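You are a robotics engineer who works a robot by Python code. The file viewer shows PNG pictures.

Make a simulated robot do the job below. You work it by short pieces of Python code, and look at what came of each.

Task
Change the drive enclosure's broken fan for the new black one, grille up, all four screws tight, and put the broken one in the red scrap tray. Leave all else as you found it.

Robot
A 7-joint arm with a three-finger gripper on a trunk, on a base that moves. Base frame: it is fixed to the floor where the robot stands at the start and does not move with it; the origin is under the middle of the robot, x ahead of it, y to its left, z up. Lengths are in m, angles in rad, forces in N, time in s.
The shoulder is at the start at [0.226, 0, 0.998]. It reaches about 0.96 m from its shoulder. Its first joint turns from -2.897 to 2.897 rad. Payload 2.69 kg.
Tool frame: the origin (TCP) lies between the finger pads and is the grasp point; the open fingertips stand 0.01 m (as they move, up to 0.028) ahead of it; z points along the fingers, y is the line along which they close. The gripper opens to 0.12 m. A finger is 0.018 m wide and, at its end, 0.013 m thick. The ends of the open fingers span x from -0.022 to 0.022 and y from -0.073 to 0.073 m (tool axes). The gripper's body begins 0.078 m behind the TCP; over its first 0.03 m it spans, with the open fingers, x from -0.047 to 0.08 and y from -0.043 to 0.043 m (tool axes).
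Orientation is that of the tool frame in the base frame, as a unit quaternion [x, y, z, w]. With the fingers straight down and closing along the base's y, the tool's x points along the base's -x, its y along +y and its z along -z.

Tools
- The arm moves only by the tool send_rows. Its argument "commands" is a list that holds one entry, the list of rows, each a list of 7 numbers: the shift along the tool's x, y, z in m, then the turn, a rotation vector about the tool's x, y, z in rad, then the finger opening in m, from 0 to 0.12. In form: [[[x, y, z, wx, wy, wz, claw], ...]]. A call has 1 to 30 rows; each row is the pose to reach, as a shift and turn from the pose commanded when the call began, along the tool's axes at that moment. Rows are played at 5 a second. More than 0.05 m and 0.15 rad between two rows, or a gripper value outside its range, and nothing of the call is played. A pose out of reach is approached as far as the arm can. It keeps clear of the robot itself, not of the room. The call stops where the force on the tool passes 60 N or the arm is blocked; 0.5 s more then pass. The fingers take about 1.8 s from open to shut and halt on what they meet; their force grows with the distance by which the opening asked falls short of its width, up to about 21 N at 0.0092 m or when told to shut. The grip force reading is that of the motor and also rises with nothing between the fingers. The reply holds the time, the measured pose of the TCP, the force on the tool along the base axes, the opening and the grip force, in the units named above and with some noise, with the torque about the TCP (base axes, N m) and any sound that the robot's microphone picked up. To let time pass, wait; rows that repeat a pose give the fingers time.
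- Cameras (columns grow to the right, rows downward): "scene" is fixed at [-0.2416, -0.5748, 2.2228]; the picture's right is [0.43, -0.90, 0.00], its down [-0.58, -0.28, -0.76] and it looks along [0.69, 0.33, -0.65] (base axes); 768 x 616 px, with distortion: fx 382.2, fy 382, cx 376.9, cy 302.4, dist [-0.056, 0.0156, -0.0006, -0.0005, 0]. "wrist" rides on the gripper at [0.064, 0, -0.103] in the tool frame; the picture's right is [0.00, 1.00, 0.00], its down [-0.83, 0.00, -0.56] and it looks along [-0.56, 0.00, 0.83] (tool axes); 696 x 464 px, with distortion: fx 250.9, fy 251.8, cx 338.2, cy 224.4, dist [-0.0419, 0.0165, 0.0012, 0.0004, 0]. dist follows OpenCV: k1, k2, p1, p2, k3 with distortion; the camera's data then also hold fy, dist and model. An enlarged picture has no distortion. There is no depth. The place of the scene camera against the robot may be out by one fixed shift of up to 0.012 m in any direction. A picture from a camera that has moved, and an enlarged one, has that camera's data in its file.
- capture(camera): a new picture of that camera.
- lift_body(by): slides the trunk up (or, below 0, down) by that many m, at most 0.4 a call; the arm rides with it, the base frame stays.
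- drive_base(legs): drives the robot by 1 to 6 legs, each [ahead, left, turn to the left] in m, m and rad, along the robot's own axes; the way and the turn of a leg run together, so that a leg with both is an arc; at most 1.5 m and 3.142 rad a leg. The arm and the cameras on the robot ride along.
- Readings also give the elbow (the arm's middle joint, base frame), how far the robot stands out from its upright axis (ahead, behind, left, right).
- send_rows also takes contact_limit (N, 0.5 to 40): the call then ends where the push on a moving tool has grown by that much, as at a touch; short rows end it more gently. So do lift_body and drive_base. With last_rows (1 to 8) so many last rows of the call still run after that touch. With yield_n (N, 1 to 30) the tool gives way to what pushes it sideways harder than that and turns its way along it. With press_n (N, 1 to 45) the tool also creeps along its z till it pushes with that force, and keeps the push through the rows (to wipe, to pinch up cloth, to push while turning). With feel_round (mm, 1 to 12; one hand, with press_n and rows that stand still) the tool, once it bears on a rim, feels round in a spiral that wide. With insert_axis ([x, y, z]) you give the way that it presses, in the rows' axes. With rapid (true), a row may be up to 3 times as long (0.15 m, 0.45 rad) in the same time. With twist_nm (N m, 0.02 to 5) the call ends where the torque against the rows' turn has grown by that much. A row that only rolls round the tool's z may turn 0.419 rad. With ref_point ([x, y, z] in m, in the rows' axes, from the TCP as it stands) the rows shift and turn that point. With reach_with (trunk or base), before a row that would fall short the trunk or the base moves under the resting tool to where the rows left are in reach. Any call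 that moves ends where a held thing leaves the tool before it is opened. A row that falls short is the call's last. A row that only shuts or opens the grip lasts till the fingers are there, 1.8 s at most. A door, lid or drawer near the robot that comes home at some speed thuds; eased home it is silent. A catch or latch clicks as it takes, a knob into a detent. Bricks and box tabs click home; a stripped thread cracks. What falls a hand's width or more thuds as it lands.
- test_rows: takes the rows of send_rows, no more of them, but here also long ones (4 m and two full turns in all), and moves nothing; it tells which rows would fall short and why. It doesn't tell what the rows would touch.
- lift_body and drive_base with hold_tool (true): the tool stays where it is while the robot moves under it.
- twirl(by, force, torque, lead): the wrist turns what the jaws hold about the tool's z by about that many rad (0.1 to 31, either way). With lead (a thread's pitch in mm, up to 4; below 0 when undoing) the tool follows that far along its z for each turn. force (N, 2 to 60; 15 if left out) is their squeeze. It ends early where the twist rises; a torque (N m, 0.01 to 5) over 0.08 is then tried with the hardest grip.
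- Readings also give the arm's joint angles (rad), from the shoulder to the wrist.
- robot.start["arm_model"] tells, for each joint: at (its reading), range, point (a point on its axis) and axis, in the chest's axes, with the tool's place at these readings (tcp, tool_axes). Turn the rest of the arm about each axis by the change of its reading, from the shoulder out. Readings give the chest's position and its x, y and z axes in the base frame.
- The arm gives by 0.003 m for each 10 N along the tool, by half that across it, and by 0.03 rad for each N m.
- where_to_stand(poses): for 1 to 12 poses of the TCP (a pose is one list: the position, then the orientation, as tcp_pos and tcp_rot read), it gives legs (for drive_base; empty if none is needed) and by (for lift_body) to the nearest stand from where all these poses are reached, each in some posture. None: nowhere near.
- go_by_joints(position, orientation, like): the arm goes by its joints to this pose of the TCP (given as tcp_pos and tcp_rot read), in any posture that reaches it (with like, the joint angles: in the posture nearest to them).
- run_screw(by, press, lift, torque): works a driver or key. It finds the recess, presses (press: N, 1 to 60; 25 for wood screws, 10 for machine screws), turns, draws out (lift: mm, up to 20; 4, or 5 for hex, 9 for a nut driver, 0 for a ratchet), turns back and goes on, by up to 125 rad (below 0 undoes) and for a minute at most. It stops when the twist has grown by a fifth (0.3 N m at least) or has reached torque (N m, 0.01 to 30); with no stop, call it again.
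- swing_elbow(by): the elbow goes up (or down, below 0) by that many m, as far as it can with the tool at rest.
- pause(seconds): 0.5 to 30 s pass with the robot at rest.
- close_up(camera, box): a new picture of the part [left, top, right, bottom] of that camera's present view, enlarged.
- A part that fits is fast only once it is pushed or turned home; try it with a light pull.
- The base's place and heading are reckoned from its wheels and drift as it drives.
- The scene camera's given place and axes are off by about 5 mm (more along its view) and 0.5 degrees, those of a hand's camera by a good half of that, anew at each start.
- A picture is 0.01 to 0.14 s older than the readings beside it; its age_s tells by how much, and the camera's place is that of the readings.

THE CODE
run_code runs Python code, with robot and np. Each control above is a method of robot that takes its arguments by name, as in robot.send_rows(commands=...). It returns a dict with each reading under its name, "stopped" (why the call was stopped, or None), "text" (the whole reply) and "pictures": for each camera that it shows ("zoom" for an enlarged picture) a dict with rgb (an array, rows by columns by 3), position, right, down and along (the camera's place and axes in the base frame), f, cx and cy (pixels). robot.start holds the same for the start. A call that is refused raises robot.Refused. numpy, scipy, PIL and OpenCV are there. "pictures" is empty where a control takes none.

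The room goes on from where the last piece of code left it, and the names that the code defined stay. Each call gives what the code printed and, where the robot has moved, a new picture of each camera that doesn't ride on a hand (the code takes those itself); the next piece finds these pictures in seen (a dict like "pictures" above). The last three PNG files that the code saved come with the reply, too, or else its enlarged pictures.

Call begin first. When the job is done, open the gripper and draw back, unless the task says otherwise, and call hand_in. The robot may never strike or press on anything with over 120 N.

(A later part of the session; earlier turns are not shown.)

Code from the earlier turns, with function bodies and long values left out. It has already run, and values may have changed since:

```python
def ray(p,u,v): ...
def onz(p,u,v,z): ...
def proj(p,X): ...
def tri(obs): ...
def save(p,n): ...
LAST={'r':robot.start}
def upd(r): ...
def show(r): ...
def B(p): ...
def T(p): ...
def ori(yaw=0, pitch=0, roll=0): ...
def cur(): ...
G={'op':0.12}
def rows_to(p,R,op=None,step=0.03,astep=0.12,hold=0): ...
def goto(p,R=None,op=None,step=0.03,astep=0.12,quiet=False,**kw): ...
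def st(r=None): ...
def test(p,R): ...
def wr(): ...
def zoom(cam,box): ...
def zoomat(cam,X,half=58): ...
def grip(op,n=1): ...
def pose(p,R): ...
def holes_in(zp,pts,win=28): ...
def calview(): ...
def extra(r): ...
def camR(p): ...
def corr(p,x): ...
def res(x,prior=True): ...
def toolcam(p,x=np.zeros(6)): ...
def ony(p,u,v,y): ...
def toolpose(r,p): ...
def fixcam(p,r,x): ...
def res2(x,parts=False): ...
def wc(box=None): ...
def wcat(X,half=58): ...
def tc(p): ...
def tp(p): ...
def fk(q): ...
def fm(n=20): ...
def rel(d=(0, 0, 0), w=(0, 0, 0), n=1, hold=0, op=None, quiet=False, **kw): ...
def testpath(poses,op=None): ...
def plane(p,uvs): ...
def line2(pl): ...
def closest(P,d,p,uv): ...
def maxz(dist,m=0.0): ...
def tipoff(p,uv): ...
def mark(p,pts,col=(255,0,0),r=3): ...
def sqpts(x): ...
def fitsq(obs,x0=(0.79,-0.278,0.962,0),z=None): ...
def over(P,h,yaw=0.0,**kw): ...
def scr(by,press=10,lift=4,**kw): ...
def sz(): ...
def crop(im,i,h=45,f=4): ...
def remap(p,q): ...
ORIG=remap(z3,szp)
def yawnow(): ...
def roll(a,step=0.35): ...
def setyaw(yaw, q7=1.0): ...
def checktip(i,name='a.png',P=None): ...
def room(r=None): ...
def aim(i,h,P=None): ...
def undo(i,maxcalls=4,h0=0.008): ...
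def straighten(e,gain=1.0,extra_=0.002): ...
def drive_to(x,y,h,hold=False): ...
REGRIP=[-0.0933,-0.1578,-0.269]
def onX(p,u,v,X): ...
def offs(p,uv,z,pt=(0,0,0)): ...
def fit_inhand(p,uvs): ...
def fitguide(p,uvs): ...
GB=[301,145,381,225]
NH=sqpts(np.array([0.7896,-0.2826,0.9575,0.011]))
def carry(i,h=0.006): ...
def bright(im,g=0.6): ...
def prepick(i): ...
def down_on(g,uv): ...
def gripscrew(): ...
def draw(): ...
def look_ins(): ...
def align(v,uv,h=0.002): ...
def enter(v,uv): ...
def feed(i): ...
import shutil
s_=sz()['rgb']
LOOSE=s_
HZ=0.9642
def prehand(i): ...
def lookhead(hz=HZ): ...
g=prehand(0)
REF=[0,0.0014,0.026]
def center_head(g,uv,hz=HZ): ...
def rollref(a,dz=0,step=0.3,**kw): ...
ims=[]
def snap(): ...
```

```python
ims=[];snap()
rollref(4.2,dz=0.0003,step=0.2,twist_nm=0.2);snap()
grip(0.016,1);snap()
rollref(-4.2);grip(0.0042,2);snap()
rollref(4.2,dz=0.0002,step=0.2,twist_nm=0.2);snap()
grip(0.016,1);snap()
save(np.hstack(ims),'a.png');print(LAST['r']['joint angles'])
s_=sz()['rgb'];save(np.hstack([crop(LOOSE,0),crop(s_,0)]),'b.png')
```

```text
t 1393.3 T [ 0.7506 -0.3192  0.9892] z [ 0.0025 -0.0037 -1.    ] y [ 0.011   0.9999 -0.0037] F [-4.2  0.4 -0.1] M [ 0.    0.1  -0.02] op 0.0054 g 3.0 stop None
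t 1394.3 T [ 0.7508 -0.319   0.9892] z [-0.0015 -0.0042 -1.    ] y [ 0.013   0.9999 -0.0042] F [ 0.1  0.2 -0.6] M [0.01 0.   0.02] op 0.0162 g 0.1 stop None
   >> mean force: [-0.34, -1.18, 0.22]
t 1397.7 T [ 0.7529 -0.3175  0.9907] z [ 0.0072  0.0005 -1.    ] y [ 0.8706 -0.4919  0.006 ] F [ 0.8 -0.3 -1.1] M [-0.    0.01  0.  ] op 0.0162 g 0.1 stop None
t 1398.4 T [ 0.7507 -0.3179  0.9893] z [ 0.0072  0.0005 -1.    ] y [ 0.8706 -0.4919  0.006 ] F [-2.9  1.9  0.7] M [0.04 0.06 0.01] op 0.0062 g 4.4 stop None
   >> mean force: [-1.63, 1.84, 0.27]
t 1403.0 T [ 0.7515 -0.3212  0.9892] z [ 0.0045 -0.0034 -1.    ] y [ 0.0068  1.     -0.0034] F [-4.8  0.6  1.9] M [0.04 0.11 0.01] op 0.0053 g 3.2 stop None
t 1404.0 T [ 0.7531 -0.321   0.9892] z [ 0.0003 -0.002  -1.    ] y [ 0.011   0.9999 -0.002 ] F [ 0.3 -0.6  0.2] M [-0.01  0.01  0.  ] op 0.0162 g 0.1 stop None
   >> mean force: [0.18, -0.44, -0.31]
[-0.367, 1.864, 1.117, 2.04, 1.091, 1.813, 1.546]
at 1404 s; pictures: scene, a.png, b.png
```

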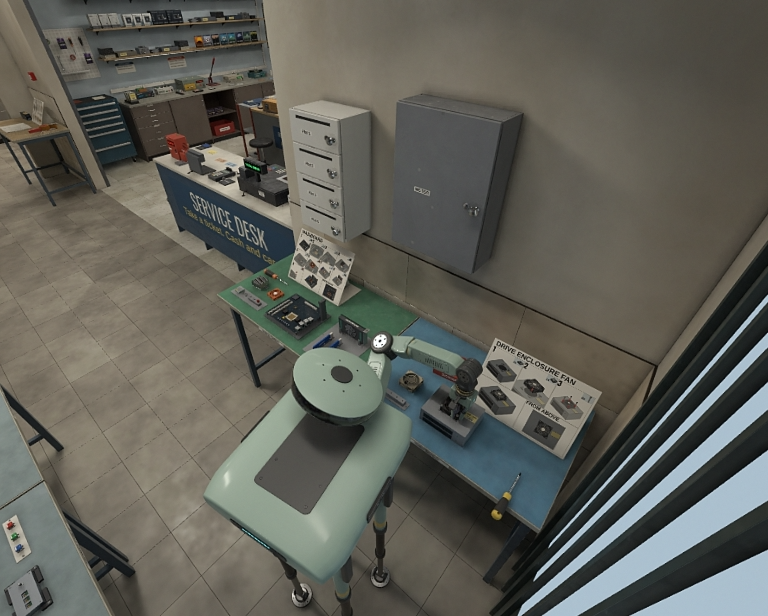

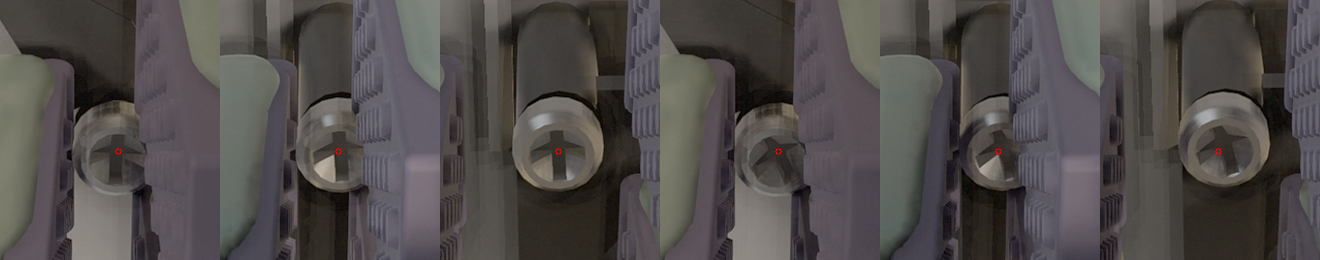

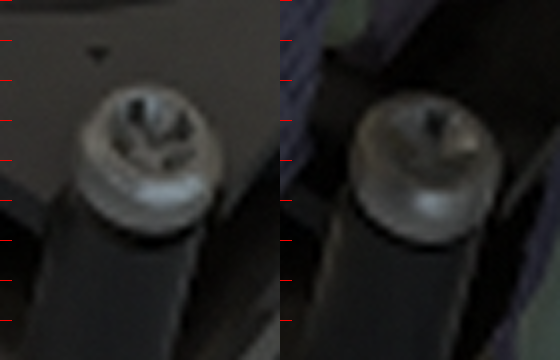

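```python
def stroke(dz=0.0):
    rollref(-4.2);r=grip(0.0042,2);snap()
    r=rollref(4.2,dz=dz,step=0.2,twist_nm=0.2);snap();F=T(r['force'])
    grip(0.016,1);return r
_st=st
rel((-0.0008,0.0003,0),n=1,hold=1,quiet=True)
ims=[]
stroke();stroke();snap()
save(np.hstack(ims),'a.png')
r=rel((0,0,0.015),n=3,quiet=True);r=rel((0,0.05,0.01),n=3,quiet=True)
s_=sz()['rgb'];save(np.hstack([crop(LOOSE,0),crop(s_,0),crop(ORIG,0)]),'b.png')
```

```text
t 1408.2 T [ 0.7522 -0.3179  0.9895] z [ 0.0044  0.0009 -1.    ] y [ 0.8706 -0.4919  0.0034] F [0.  0.2 1.2] M [ 0.    0.02 -0.01] op 0.0162 g 0.1 stop None
t 1408.9 T [ 0.7517 -0.3175  0.9894] z [ 0.0044  0.0009 -1.    ] y [ 0.8706 -0.4919  0.0034] F [-0.9  0.3  0.2] M [0.05 0.01 0.02] op 0.0056 g 4.3 stop None
   >> mean force: [-0.76, 0.6, 0.25]
t 1413.5 T [ 0.7523 -0.32    0.988 ] z [ 0.0085 -0.0029 -1.    ] y [ 0.0048  1.     -0.0029] F [-2.8 -2.7 -0.4] M [-0.06  0.11  0.03] op 0.0056 g 4.3 stop None
t 1414.6 T [ 0.7525 -0.3199  0.9879] z [ 0.0067 -0.0052 -1.    ] y [ 0.009   0.9999 -0.0051] F [-0.6  0.2 -0.6] M [-0.02 -0.03  0.01] op 0.0159 g 0.1 stop None
   >> mean force: [-0.42, -0.5, 0.12]
t 1418.2 T [ 0.7517 -0.3168  0.9895] z [ 0.004  -0.0019 -1.    ] y [ 0.8706 -0.4919  0.0045] F [-0.4  0.5  0.4] M [-0.01 -0.02 -0.01] op 0.0159 g 0.0 stop None
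t 1418.9 T [ 0.7515 -0.317   0.9893] z [ 0.004  -0.0019 -1.    ] y [ 0.8715 -0.4903  0.0045] F [-0.8 -0.4 -0.2] M [-0.01  0.03 -0.01] op 0.0061 g 4.1 stop None
   >> mean force: [-0.63, 0.37, -0.03]
t 1423.5 T [ 0.7519 -0.32    0.988 ] z [ 0.004   0.0005 -1.    ] y [0.0067 1.     0.0005] F [-2.4 -0.4 -0.3] M [0.01 0.04 0.02] op 0.0061 g 3.9 stop None
t 1424.0 T [ 0.7518 -0.3201  0.9903] z [ 0.002   0.0003 -1.    ] y [0.0067 1.     0.0003] F [ 1.2 -1.1 -0.2] M [-0.01  0.03  0.03] op 0.0158 g 0.1 stop None
   >> mean force: [-0.5, -0.35, -1.25]
at 1426 s; pictures: scene, a.png, b.png
```

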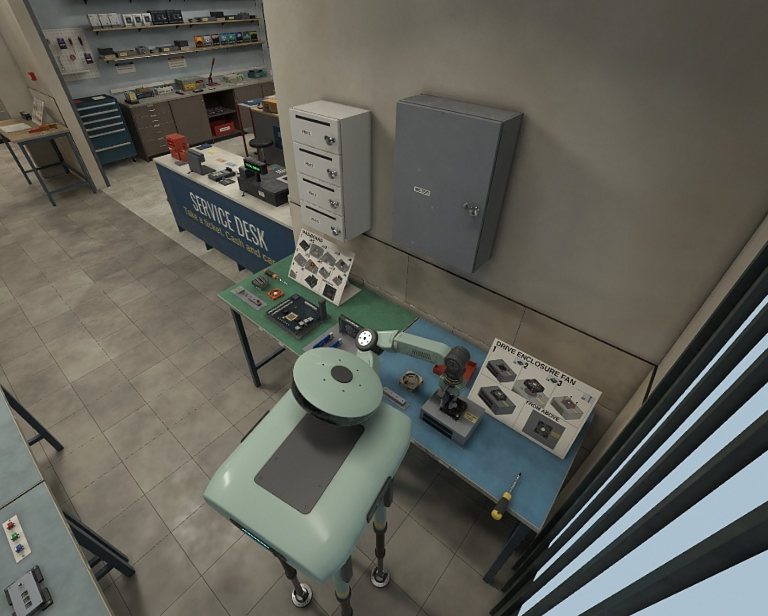

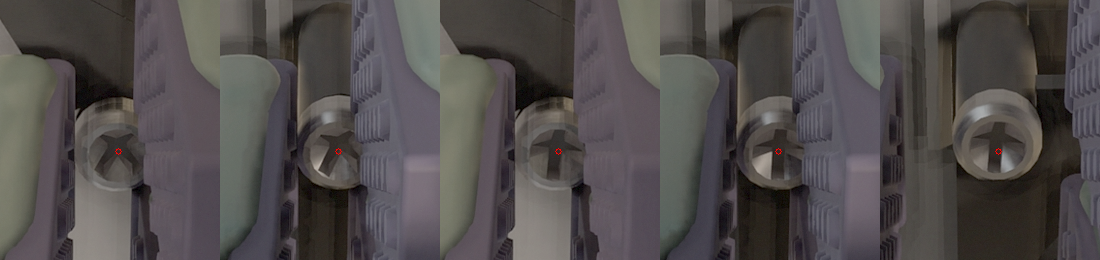

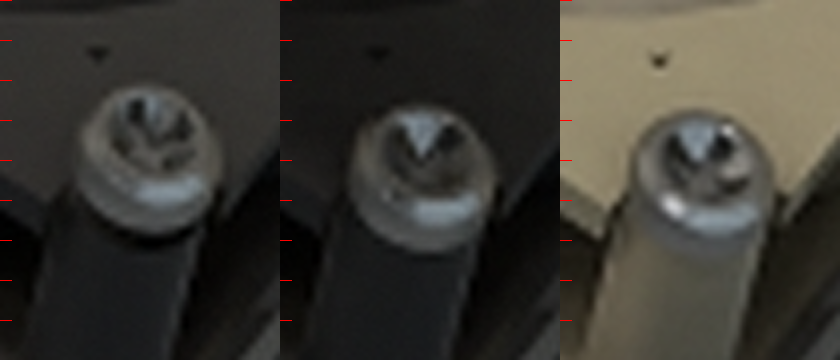

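```python
g=prehand(3);room()
```

```text
t 1431.8 T [ 0.8242 -0.2493  0.9879] z [-0.0008  0.0059 -1.    ] y [0.0028 1.     0.0059] F [0.4 0.4 1.3] M [ 0.01 -0.02 -0.01] op 0.0176 g 0.0 stop None
[-0.524, 1.847, 1.161, 1.922, 1.157, 1.847, 1.826] ["joints allow a turn about the tool's z of: [1.222, -4.887]"]
at 1432 s; pictures: scene, a.png
```

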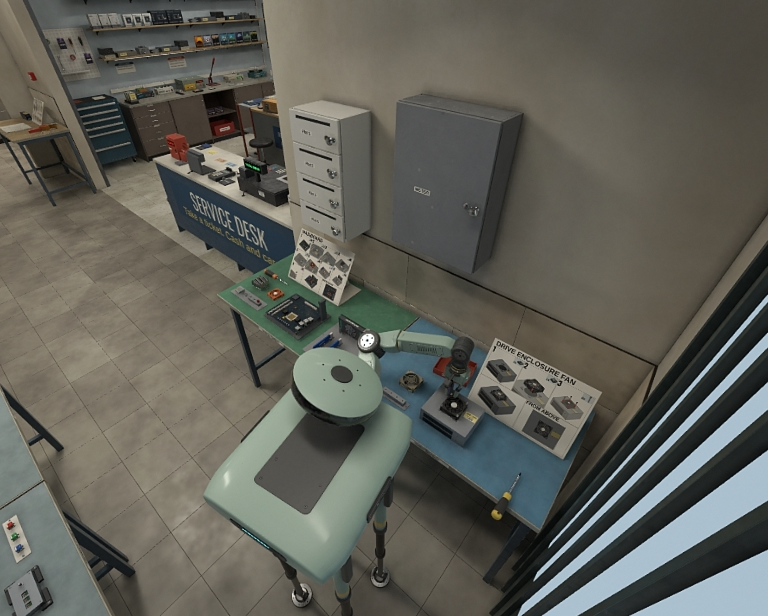

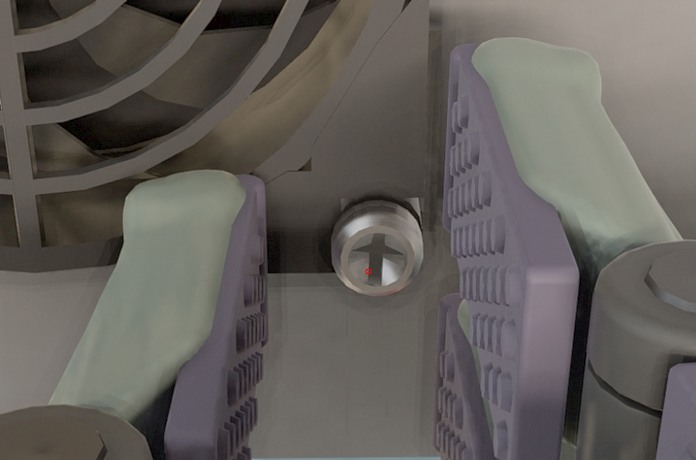

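```python
def q_(f,*a,**k):
    import io,contextlib
    with contextlib.redirect_stdout(io.StringIO()): return f(*a,**k)
def handrun(i,n=4):
    global ims
    ims=[];snap()
    for k in range(n):
        r=q_(rollref,-4.2)
        if r['stopped']: st(r);break
        r=q_(grip,0.0042,3);F1=T(r['mean force']);op=r['opening'];snap()
        if op<0.0046: print('no head',op);q_(grip,0.016,1);break
        r=q_(rollref,4.2,dz=0.0003 if k<2 else 0,step=0.2,twist_nm=0.2)
        stp=r['stopped'];r=q_(grip,0.0042,3);F2=T(r['mean force']);snap()
        print(k,op,np.round(F1,1),np.round(F2,1),stp,LAST['r']['tcp_pos'][2])
        q_(grip,0.016,1)
        if stp: break
        d=np.clip((F1+F2)/2*0.00025,-0.001,0.001);rel((d[0],d[1],0),n=1,hold=1,quiet=True)
    save(np.hstack(ims),'a.png')
    rel((0,0,0.015),n=3,quiet=True);goto(B([0.76,-0.19,1.02]),ori(0),quiet=True)
    s_=sz()['rgb'];save(np.hstack([crop(LOOSE,i),crop(s_,i),crop(ORIG,i)]),'b.png')
center_head(g,(377,262))
handrun(3)
shutil.copy('a.png','c.png')
g=prehand(1);room()
```

```text
off [-0.0009  0.0008  0.    ]
0 0.0061 [-1.8  0.9  0.5] [-5.   0.2  0.1] None 0.988
1 0.0071 [-0.3 -0.8  0.3] [-3.3 -2.   0.2] None 0.9879
2 0.006 [-0.5  0.7  0.5] [-2.6 -1.3 -0.1] None 0.9875
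3 0.0061 [0.2 0.7 0.1] [-1.  -0.2  0. ] None 0.9885
t 1485.5 T [ 0.7536 -0.2489  0.988 ] z [ 0.0042 -0.0015 -1.    ] y [ 0.0048  1.     -0.0014] F [-0.8 -0.3  0.4] M [-0.01  0.02  0.02] op 0.0183 g 0.1 stop stopped in row 11: the force on the tool changed by as much as was asked; the commanded pose now lies on the row's line, as far along as the tool got
   >> stopped in row 11: the force on the tool changed by as much as was asked; the commanded pose now lies on the row's line, as far along as the tool got
[-0.644, 1.946, 1.11, 2.133, 1.011, 1.726, 1.719] ["joints allow a turn about the tool's z of: [1.396, -4.712]"]
at 1486 s; pictures: scene, b.png, c.png, a.png
```

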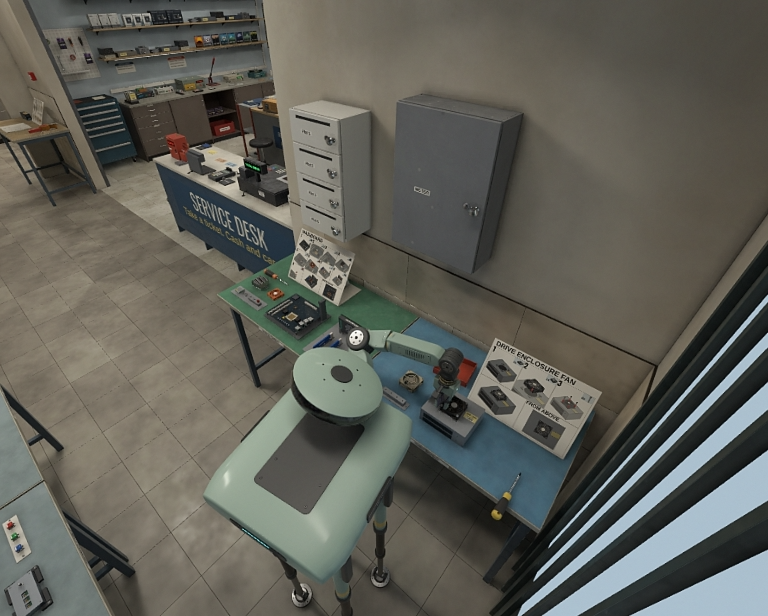

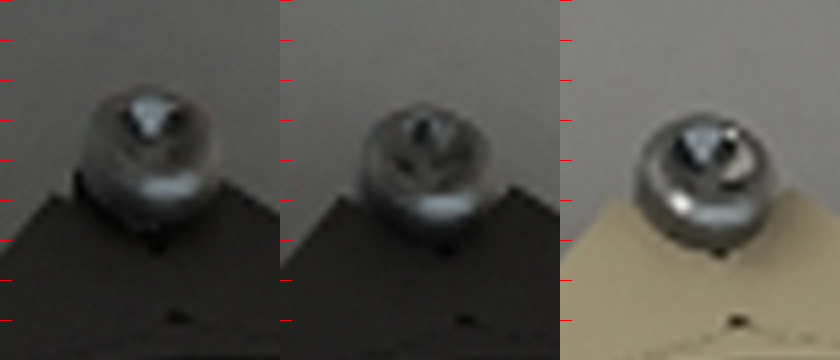

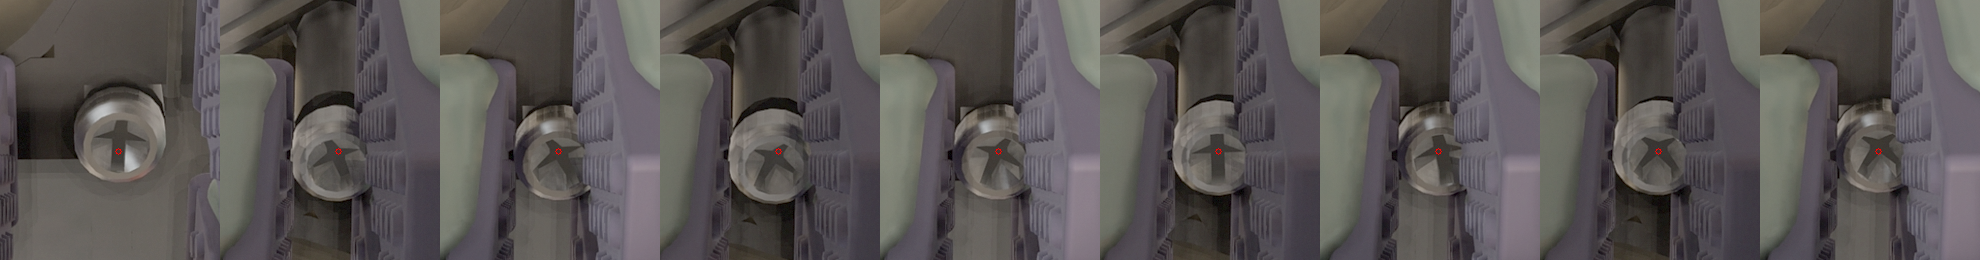

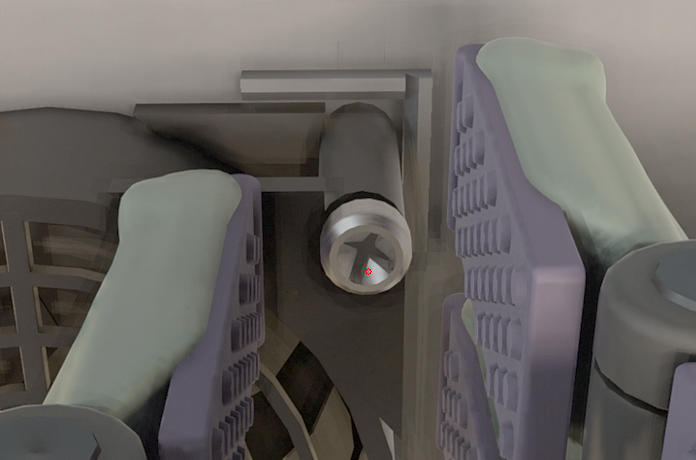

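```python
center_head(g,(366,259-10))
handrun(1)
shutil.copy('a.png','c.png')
g=prehand(2);room()
```

```text
off [-0.0024 -0.0003 -0.    ]
no head 0.0041
   >> out of reach, approached as far as the arm can: row 7 (row 7: joint 2, 7 at its end (1 is at the shoulder); short by 0.002 m and 0.087 rad)
   >> out of reach, approached as far as the arm can: row 1 (row 1: joint 2, 7 at its end (1 is at the shoulder); short by 0.001 m and 0.105 rad)
   >> out of reach, approached as far as the arm can: row 1 (row 1: joint 2, 7 at its end (1 is at the shoulder); short by 0.009 m and 0.105 rad)
   >> out of reach, approached as far as the arm can: row 1 (row 1: joint 2, 7 at its end (1 is at the shoulder); short by 0.003 m and 0.035 rad)
t 1499.8 T [ 0.7593 -0.226   1.0013] z [-0.0044 -0.0113 -0.9999] y [ 0.9747  0.2236 -0.0069] F [ 0.4  0.2 -0.6] M [ 0.01 -0.02  0.  ] op 0.0182 g 0.0 stop None
[-0.826, 2.152, 1.157, 2.114, 0.864, 1.564, -3.016] ["joints allow a turn about the tool's z of: [6.283, 0.0]"]
at 1500 s; pictures: scene, b.png, c.png, a.png
```

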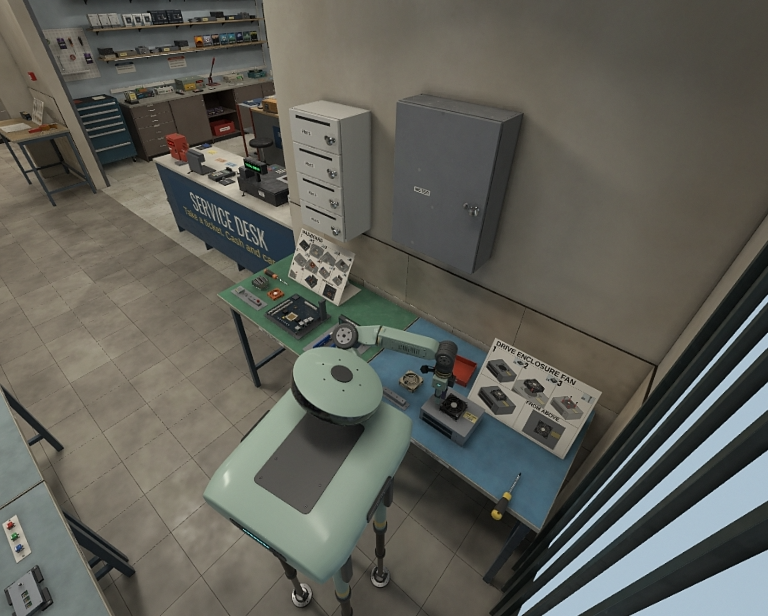

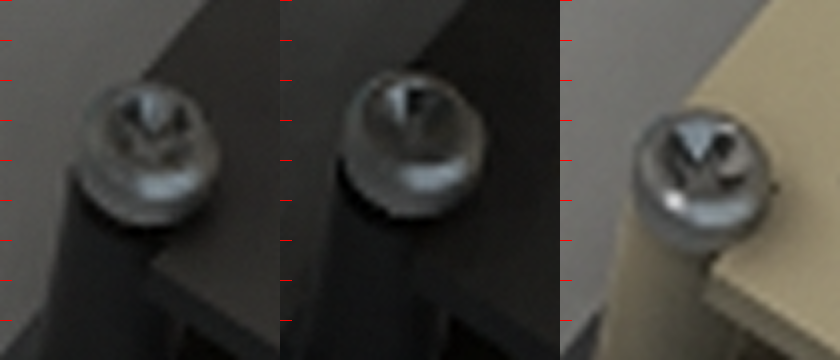

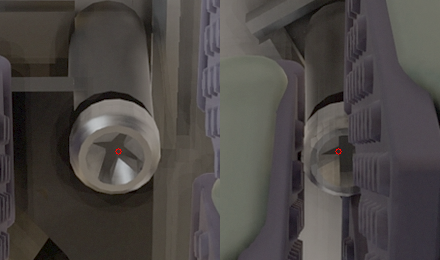

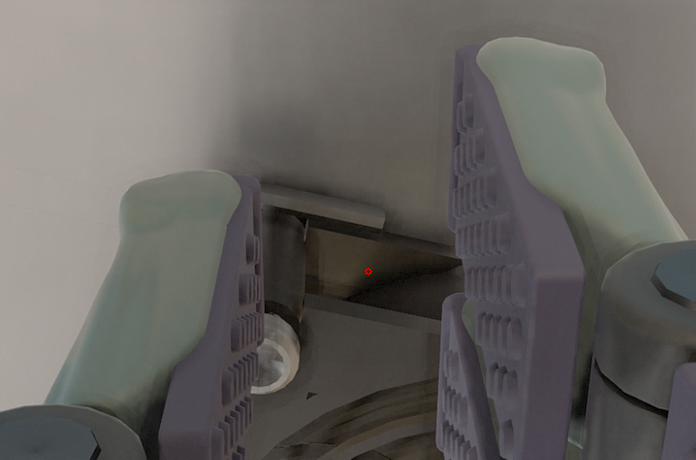

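```python
r=rel((0,0,0.025),n=4)
setyaw(0.0,1.8);st();print(LAST['r']['joint angles'])
r=goto(B([0.76,-0.19,1.03]),ori(0),op=0.10)
s_=sz()['rgb'];save(np.hstack([s_,LOOSE]),'a.png')
r=goto(B([0.77,-0.282,1.01]),ori(0),op=0.12)
q1=wcat(B([0.786,-0.282,0.955]),115);save(bright(q1['rgb']),'b.png')
```

```text
t 1501.5 T [ 0.7566 -0.2251  1.0285] z [-0.0037 -0.0141 -0.9999] y [ 0.9747  0.2236 -0.0068] F [-0.   0.5  0.2] M [0.03 0.02 0.  ] op 0.0182 g 0.1 stop None
t 1504.9 T [ 0.7567 -0.2252  1.0264] z [-0.0081 -0.0152 -0.9999] y [ 0.0027  0.9999 -0.0152] F [-0.7  0.7  0.2] M [-0.02  0.01  0.01] op 0.0182 g 0.1 stop None
[-0.658, 1.892, 1.0, 2.065, 0.984, 1.862, 1.742]
t 1505.7 T [ 0.7602 -0.1901  1.0301] z [ 0.0003 -0.002  -1.    ] y [-0.0051  1.     -0.002 ] F [-0.2 -0.1 -0.3] M [ 0.02  0.05 -0.02] op 0.069 g 0.0 stop None
t 1507.3 T [ 0.7691 -0.2817  1.0116] z [ 0.0017  0.0023 -1.    ] y [-0.0051  1.      0.0022] F [ 0.1 -0.2  0.3] M [-0.01 -0.   -0.01] op 0.12 g 0.0 stop None
at 1507 s; pictures: scene, a.png, b.png
```

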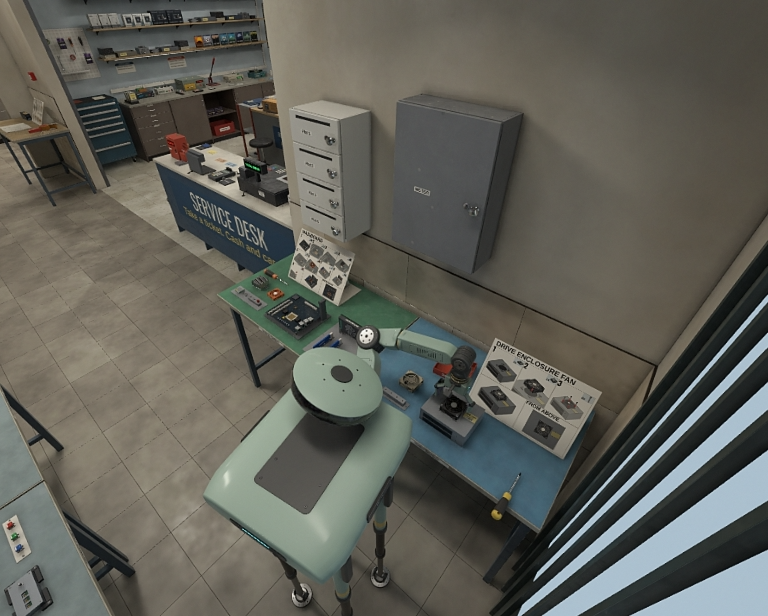

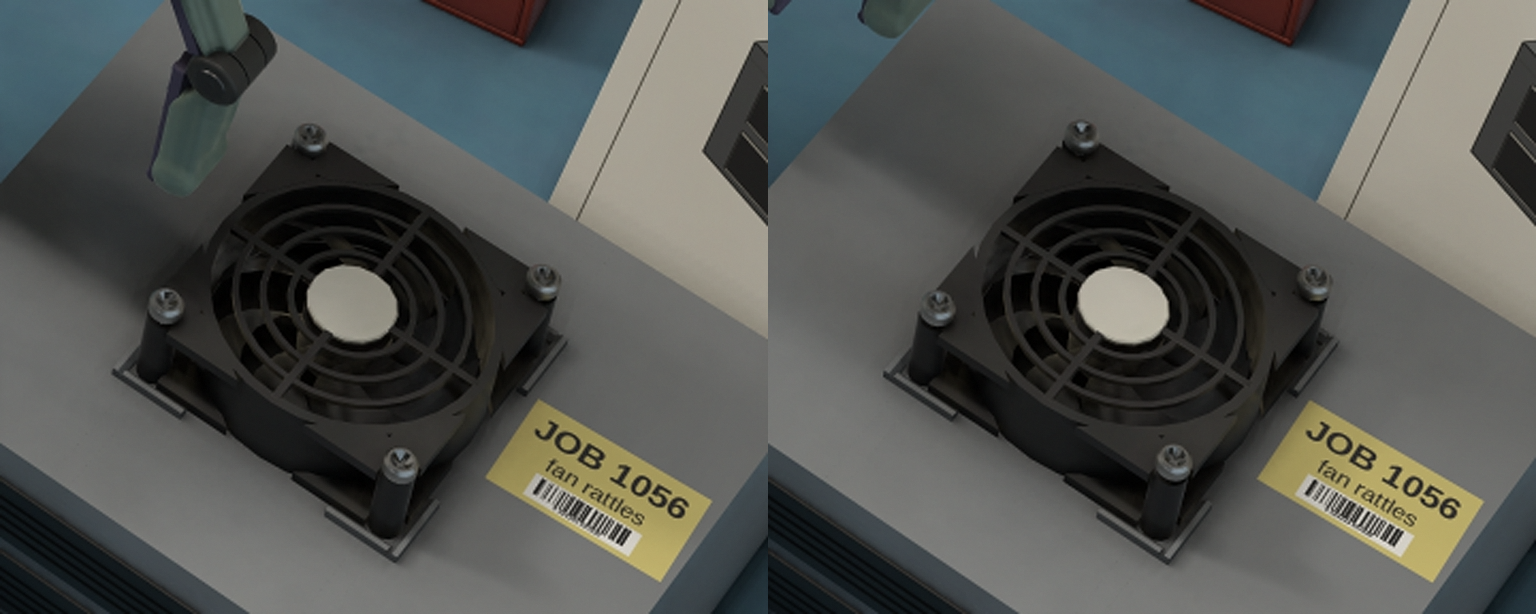

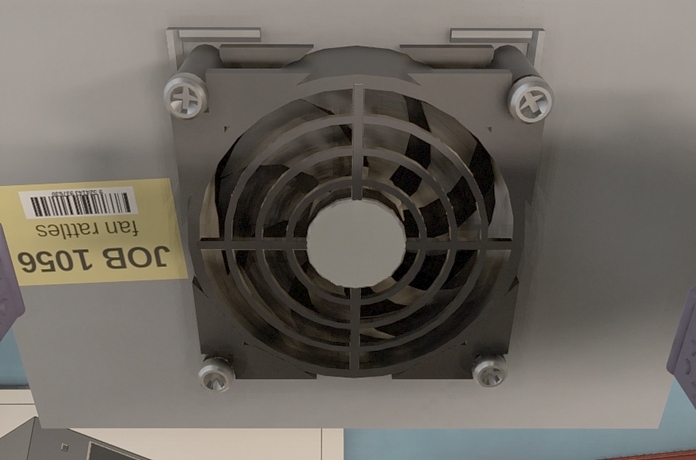

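```python
NH=sqpts(np.array([0.7886,-0.2820,0.9575,0.011]))
REF=[0.0065,0.0,0.026]
def prehand(i):
    p=cur()[0];goto([p[0],p[1],1.01],ori(0),op=0.018,step=0.02,quiet=True)
    R=ori(0);q=NH[i]-R@np.array([REF[0],REF[1],0])
    goto(np.r_[q[:2],1.01],R,step=0.02,quiet=True)
    goto(np.r_[q[:2],0.997],R,step=0.004,quiet=True)
    rel((0,0,-0.012),n=12,contact_limit=2)
    rel((0,0,0.0012),n=1,hold=1,quiet=True)
    return lookhead()
def lookhead(hz=HZ):
    g=wc(GB);save(bright(mark(tc(g),[[REF[0],REF[1],0.9893-hz]])),'a.png');return g
def center_head(g,uv,hz=HZ):
    X=onz(tc(g),*uv,0.9893-hz);e=X-np.array([REF[0],REF[1],X[2]]);d=T(cur()[1]@e);print('off',d)
    rel((d[0],d[1],0),n=1,hold=2,quiet=True)
def snap(): ims.append(bright(mark(tc(wc(GB)),[[REF[0],REF[1],0.9893-HZ]])[70:330,250:470]))
g=prehand(1);room()
```

```text
t 1513.3 T [ 0.7615 -0.249   0.9893] z [ 0.0017  0.0022 -1.    ] y [0.0008 1.     0.0022] F [1.1 0.5 0.5] M [-0.01 -0.04  0.02] op 0.0177 g 0.1 stop stopped in row 12: the force on the tool changed by as much as was asked; the commanded pose now lies on the row's line, as far along as the tool got
   >> stopped in row 12: the force on the tool changed by as much as was asked; the commanded pose now lies on the row's line, as far along as the tool got
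[-0.642, 1.943, 1.117, 2.117, 1.016, 1.733, 1.733] ["joints allow a turn about the tool's z of: [1.396, -4.887]"]
at 1514 s; pictures: scene, a.png
```

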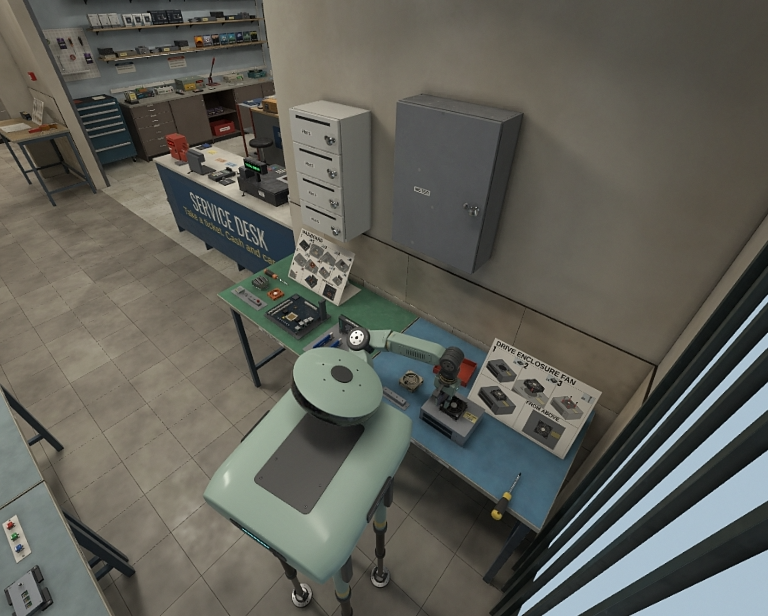

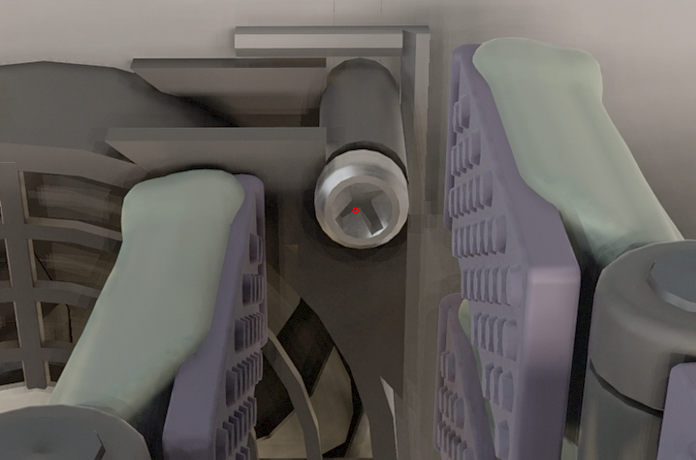

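```python
center_head(g,(362,204))
ims=[];snap()
try: rollref(-4.2)
except robot.Refused as e: print(e)
snap()
r=grip(0.0068,3);snap()
save(np.hstack(ims),'a.png')
```

```text
off [-0.0006  0.0007  0.    ]
t 1518.0 T [ 0.7488 -0.2534  0.9881] z [ 0.  0. -1.] y [ 0.8715 -0.4903  0.    ] F [-0.4  0.1 -0.2] M [-0.03 -0.02  0.05] op 0.0177 g 0.2 stop None
t 1518.9 T [ 0.7477 -0.2526  0.9875] z [-0.0028  0.0003 -1.    ] y [ 0.8728 -0.488  -0.0026] F [-2.2  2.5  0.8] M [0.03 0.06 0.  ] op 0.0092 g 13.0 stop None
   >> mean force: [-1.2, 1.69, -0.16]
at 1519 s; pictures: scene, a.png
```

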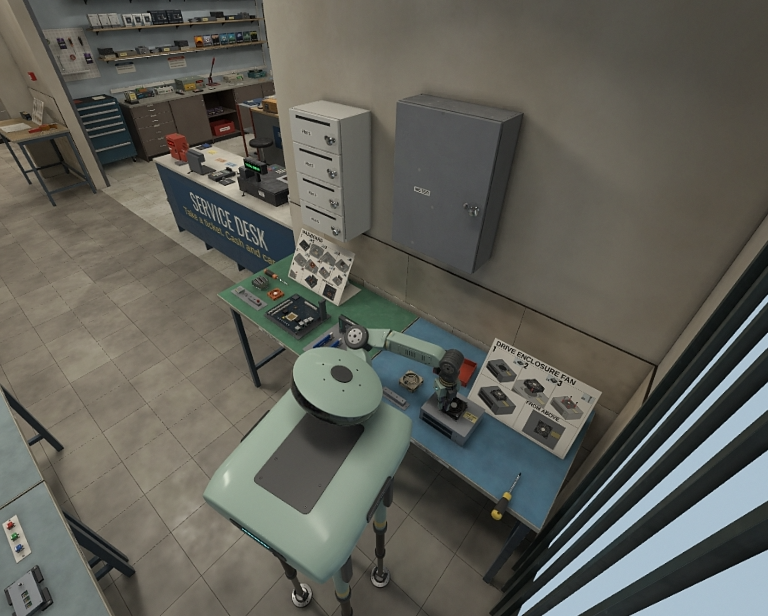

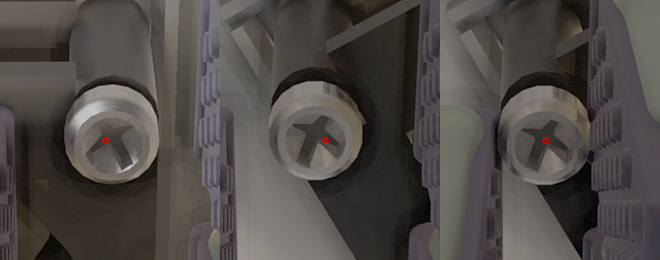

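```python
GOP=0.0075
def handrun(i,n=4,wound=False):
    global ims
    ims=[];snap()
    for k in range(n):
        if not(wound and k==0):
            r=q_(rollref,-4.2)
            if r['stopped']: st(r);break
        r=q_(grip,GOP,3);F1=T(r['mean force']);op=r['opening'];snap()
        if op<0.008: print('no head',op);q_(grip,0.018,1);q_(rollref,4.2);break
        r=q_(rollref,4.2,dz=0.0003 if k<2 else 0,step=0.2,twist_nm=0.25)
        stp=r['stopped'];r=q_(grip,GOP,3);F2=T(r['mean force']);snap()
        print(k,op,r['opening'],r['grasp_force'],np.round(F1,1),np.round(F2,1),stp,LAST['r']['tcp_pos'][2])
        q_(grip,0.018,1)
        if stp: break
        d=np.clip((F1+F2)/2*0.00025,-0.001,0.001);rel((d[0],d[1],0),n=1,hold=1,quiet=True)
    save(np.hstack(ims),'a.png')
    rel((0,0,0.02),n=3,quiet=True);setyaw(0,1.8);goto(B([0.76,-0.19,1.02]),ori(0),quiet=True)
    s_=sz()['rgb'];save(np.hstack([crop(LOOSE,i),crop(s_,i),crop(ORIG,i)]),'b.png')
q_(grip,0.018,1);rel((-0.0004,0.0005,0),n=1,hold=1,quiet=True)
handrun(1,wound=True)
shutil.copy('a.png','c.png')
g=prehand(2);room()
```

```text
0 0.0091 0.0091 4.2 [-0.3  0.6 -0.2] [ 0.4 -0.8 -0.1] None 0.9878
1 0.0094 0.0088 2.2 [-0.1  0.4  0.1] [-0.7 -0.9  2.6] None 0.9877
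2 0.0093 0.0086 2.5 [-1.2  0.4  0.1] [0.6 2.  0.1] None 0.988
3 0.0091 0.0088 1.7 [ 0.7 -0.3  0. ] [ 0.3  0.  -0.2] None 0.9884
t 1569.1 T [ 0.8312 -0.3187  0.9885] z [ 0.0059  0.0008 -1.    ] y [-0.0012  1.      0.0008] F [-0.9 -0.   1.4] M [-0.02  0.   -0.02] op 0.0174 g 0.1 stop stopped in row 10: the force on the tool changed by as much as was asked; the commanded pose now lies on the row's line, as far along as the tool got
   >> stopped in row 10: the force on the tool changed by as much as was asked; the commanded pose now lies on the row's line, as far along as the tool got
[-0.368, 1.969, 1.279, 1.824, 1.115, 1.731, 1.785] ["joints allow a turn about the tool's z of: [1.222, -4.887]"]
at 1570 s; pictures: scene, b.png, c.png, a.png
```

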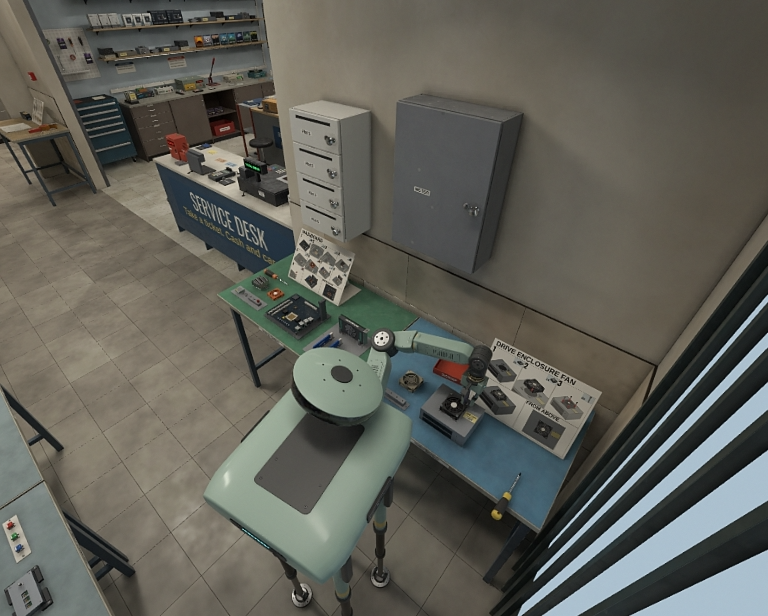

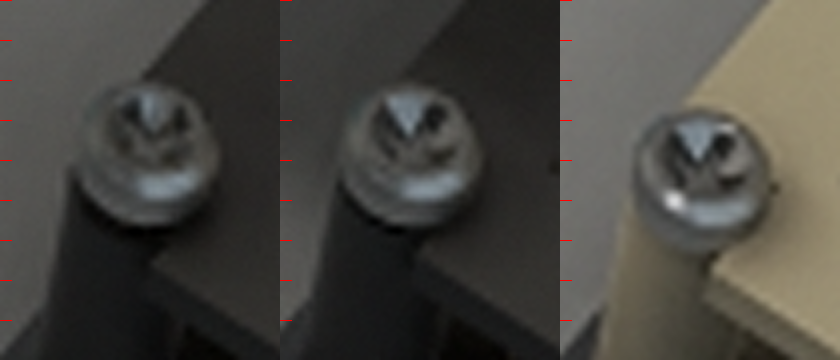

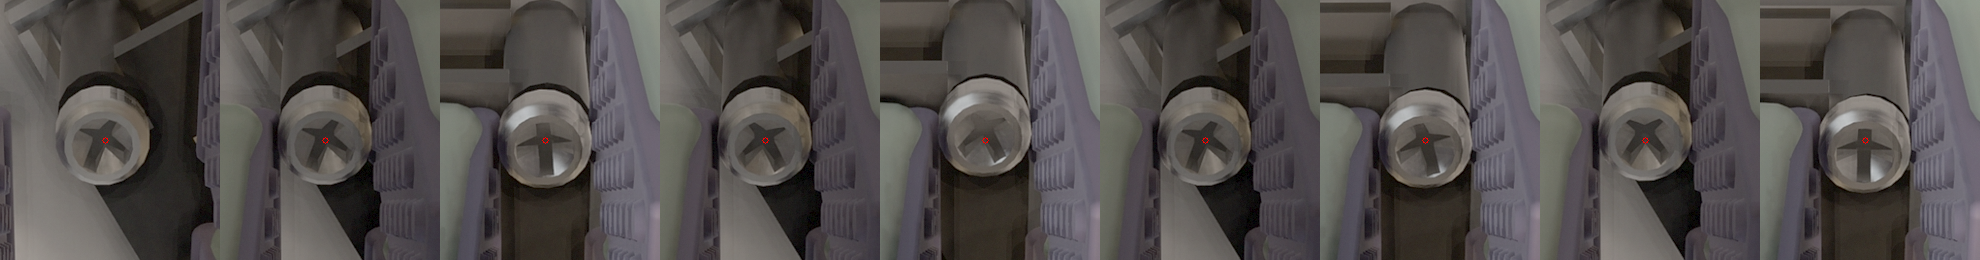

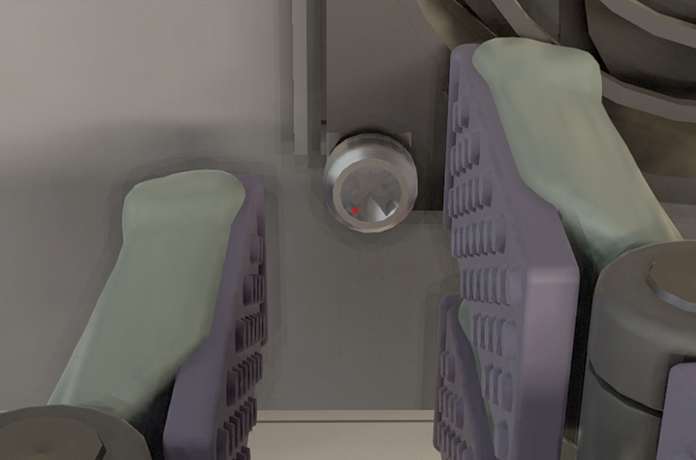

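```python
GOP=0.007
center_head(g,(371,196-3))
handrun(2,n=5)
shutil.copy('a.png','c.png')
HZ=0.9627
g=prehand(1);g=lookhead(HZ)
```

```text
off [-0.0018  0.0015 -0.    ]
0 0.0087 0.0087 2.6 [-1.8  0.9  0.2] [1.5 0.3 0.3] None 0.9886
1 0.0088 0.0088 2.4 [-0.7  0.1 -0.2] [0.1 0.5 0.6] None 0.989
2 0.0087 0.0087 2.8 [-1.1  0.2  0. ] [ 0.4 -1.5  0.3] None 0.9883
3 0.0093 0.0089 14.7 [-0.7  0.3  0.5] [ 1.7 -2.3  2.1] None 0.9902
4 0.0087 0.0087 4.6 [-1.1  0.3  0. ] [ 0.  -0.9  0.2] None 0.9881
t 1634.1 T [ 0.7598 -0.248   0.9878] z [ 0.004   0.0005 -1.    ] y [-0.0012  1.      0.0005] F [-0.1  0.7  0.3] M [-0.01  0.02 -0.04] op 0.0178 g 0.0 stop stopped in row 11: the force on the tool changed by as much as was asked; the commanded pose now lies on the row's line, as far along as the tool got
   >> stopped in row 11: the force on the tool changed by as much as was asked; the commanded pose now lies on the row's line, as far along as the tool got
at 1635 s; pictures: scene, b.png, a.png
```

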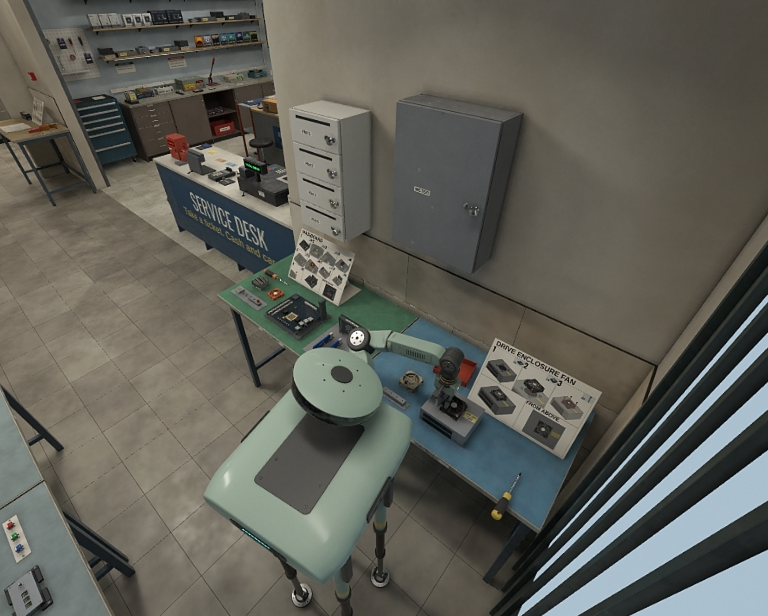

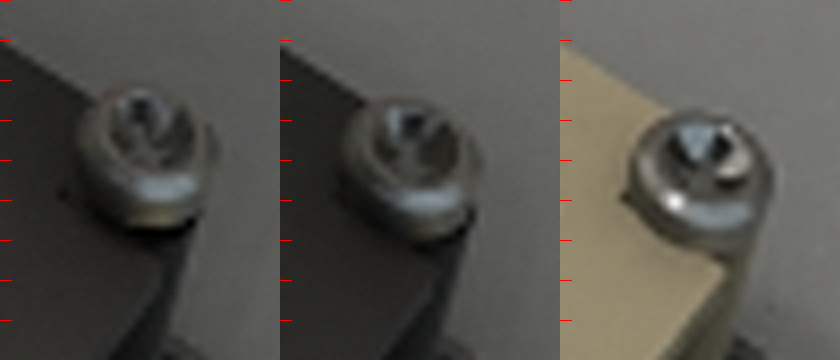

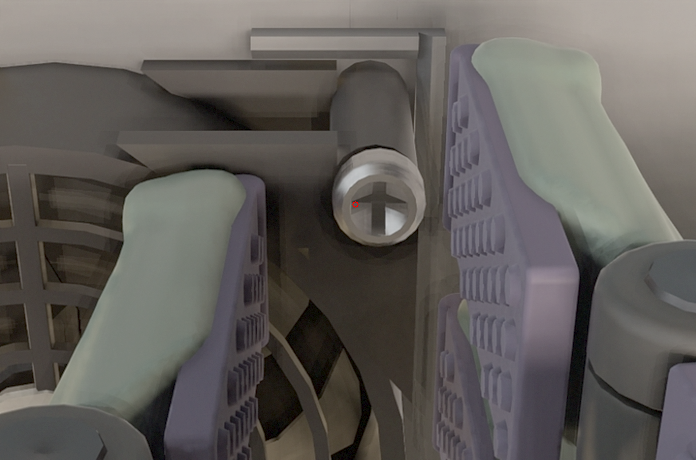

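```python
GOP=0.0064
center_head(g,(379,207-3),HZ)
handrun(1,n=2)
r=goto(B([0.72,-0.28,1.03]),ori(0,0.3),op=0.12,quiet=True)
r=goto(B([0.735,-0.28,1.015]),ori(0,0.65))
q2=wcat(B([0.78,-0.28,0.955]),85);save(bright(q2['rgb']),'c.png')
```

```text
off [ 0.      0.0024 -0.    ]
0 0.0087 0.0087 14.2 [-1.7  1.4  0.1] [-4.  -0.6  2. ] None 0.989
1 0.0087 0.0087 5.2 [-1.8  0.8 -0.3] [ 1.6 -1.8 -0. ] None 0.9894
t 1662.5 T [ 0.7356 -0.2804  1.0133] z [ 0.6061 -0.0045 -0.7954] y [ 0.0072  1.     -0.0002] F [ 0.1  0.1 -0.3] M [-0.01  0.05  0.01] op 0.1201 g 0.0 stop None
at 1662 s; pictures: scene, a.png, b.png, c.png
```

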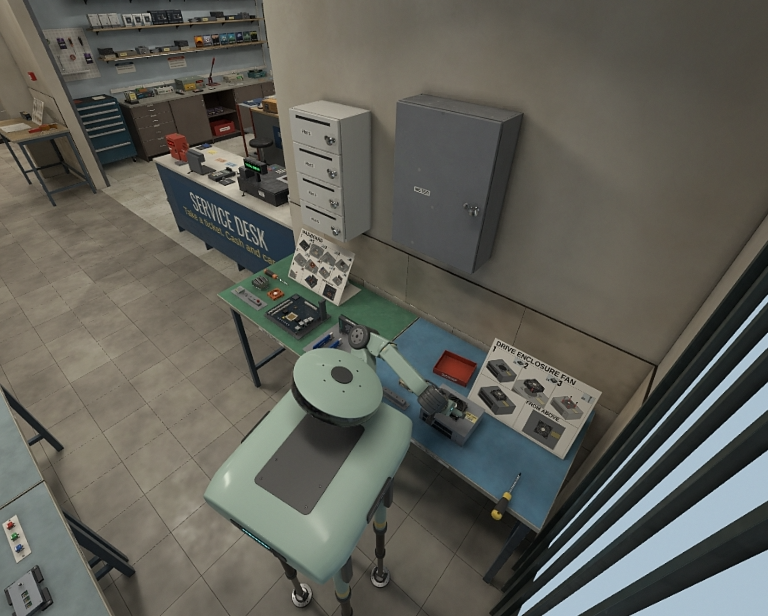

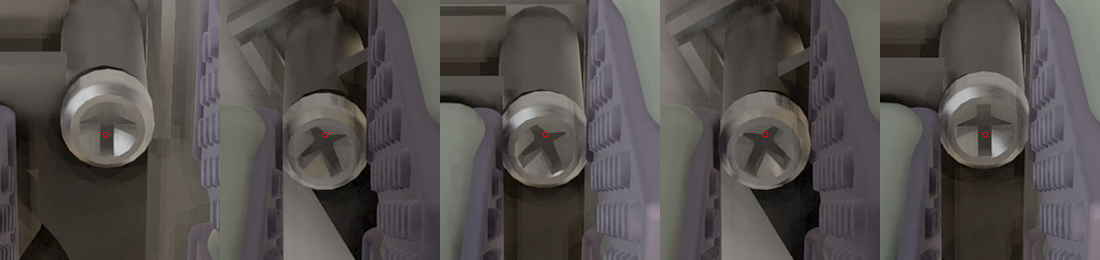

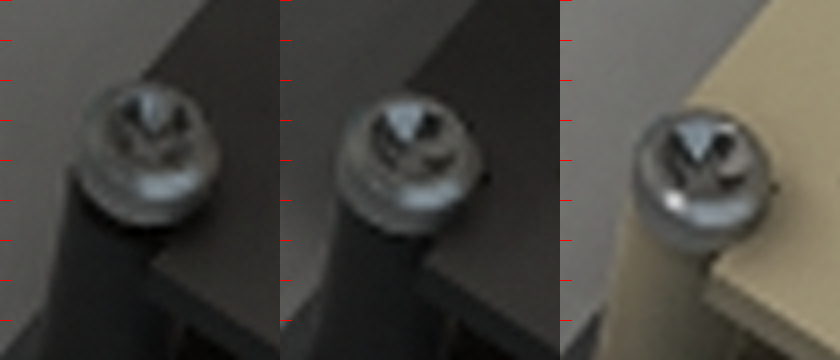

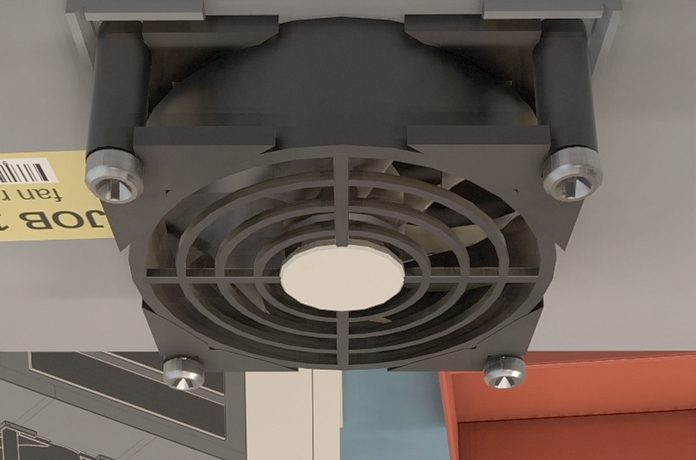

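```python
r=goto(B([0.70,-0.30,1.05]),ori(0,0),op=0.07,quiet=True)
r=goto(B([0.68,-0.42,1.03]),ori(0,0),quiet=True)
x,y,h=LAST['r']['robot x, y, heading']
r=drive_to(0.02,-0.19,-0.269,hold=True)
r=drive_to(*REGRIP,hold=True)
r=goto(B([0.60,-0.60,0.97]),ori())
h1=wcat(B([0.635,-0.6,0.87]),175);save(h1,'a.png');print(r['trunk travel left (down, up)'])
r=goto(B([0.56,-0.6,0.98]),ori(),op=0.07,quiet=True)
r=goto(B([0.51,-0.6,0.96]),ori(0,0.8),quiet=True)
r=goto(B([0.508,-0.601,0.885]),ori(0,1.49));room()
k1=wc([220,100,460,260]);save(k1,'b.png')
r=goto(B([0.508,-0.601,0.885]),ori(0,1.49,-1.57),astep=0.14)
k2=wc([240,60,440,210]);save(k2,'c.png')
```

```text
t 1670.6 T [ 0.6837 -0.4181  1.0289] z [ 0.009  -0.0068 -0.9999] y [-0.0051  1.     -0.0069] F [ 0.2 -0.5  0.3] M [ 0.   -0.01  0.02] op 0.0701 g 0.0 stop None
[0.0218, -0.1957, -0.275] [-0.394, 1.932, 1.173, 1.723, 1.138, 1.873, 1.66]
t 1673.7 T [ 0.6883 -0.4173  1.0285] z [ 0.0045 -0.0034 -1.    ] y [-0.0094  1.     -0.0034] F [ 0.8  0.7 -0.3] M [-0.04  0.04 -0.01] op 0.0701 g 0.0 stop None
[-0.0886, -0.1539, -0.271] [-0.246, 1.922, 1.299, 1.285, 1.297, 1.909, 1.997]
t 1675.7 T [ 0.5981 -0.6012  0.9709] z [ 0.0062 -0.0012 -1.    ] y [-0.0012  1.     -0.0012] F [0.1 0.1 0.3] M [ 0.   -0.05 -0.02] op 0.0701 g 0.0 stop None
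[-0.578, 0.036]
t 1680.0 T [ 0.5088 -0.6016  0.8834] z [ 0.9972 -0.0031 -0.0745] y [0.0033 1.     0.0027] F [ 0.5 -0.3 -0.6] M [-0.02  0.    0.  ] op 0.0701 g 0.1 stop None
[0.63, 2.063, 2.262, 2.002, 2.218, 2.019, 0.604] ["joints allow a turn about the tool's z of: [2.443, -3.491]"]
t 1682.8 T [ 0.5062 -0.6003  0.8863] z [ 0.996   0.0032 -0.0889] y [-0.0889  0.002  -0.996 ] F [-0.9 -1.8 -0.5] M [ 0.03 -0.   -0.01] op 0.0701 g 0.0 stop None
at 1683 s; pictures: scene, a.png, b.png, c.png
```

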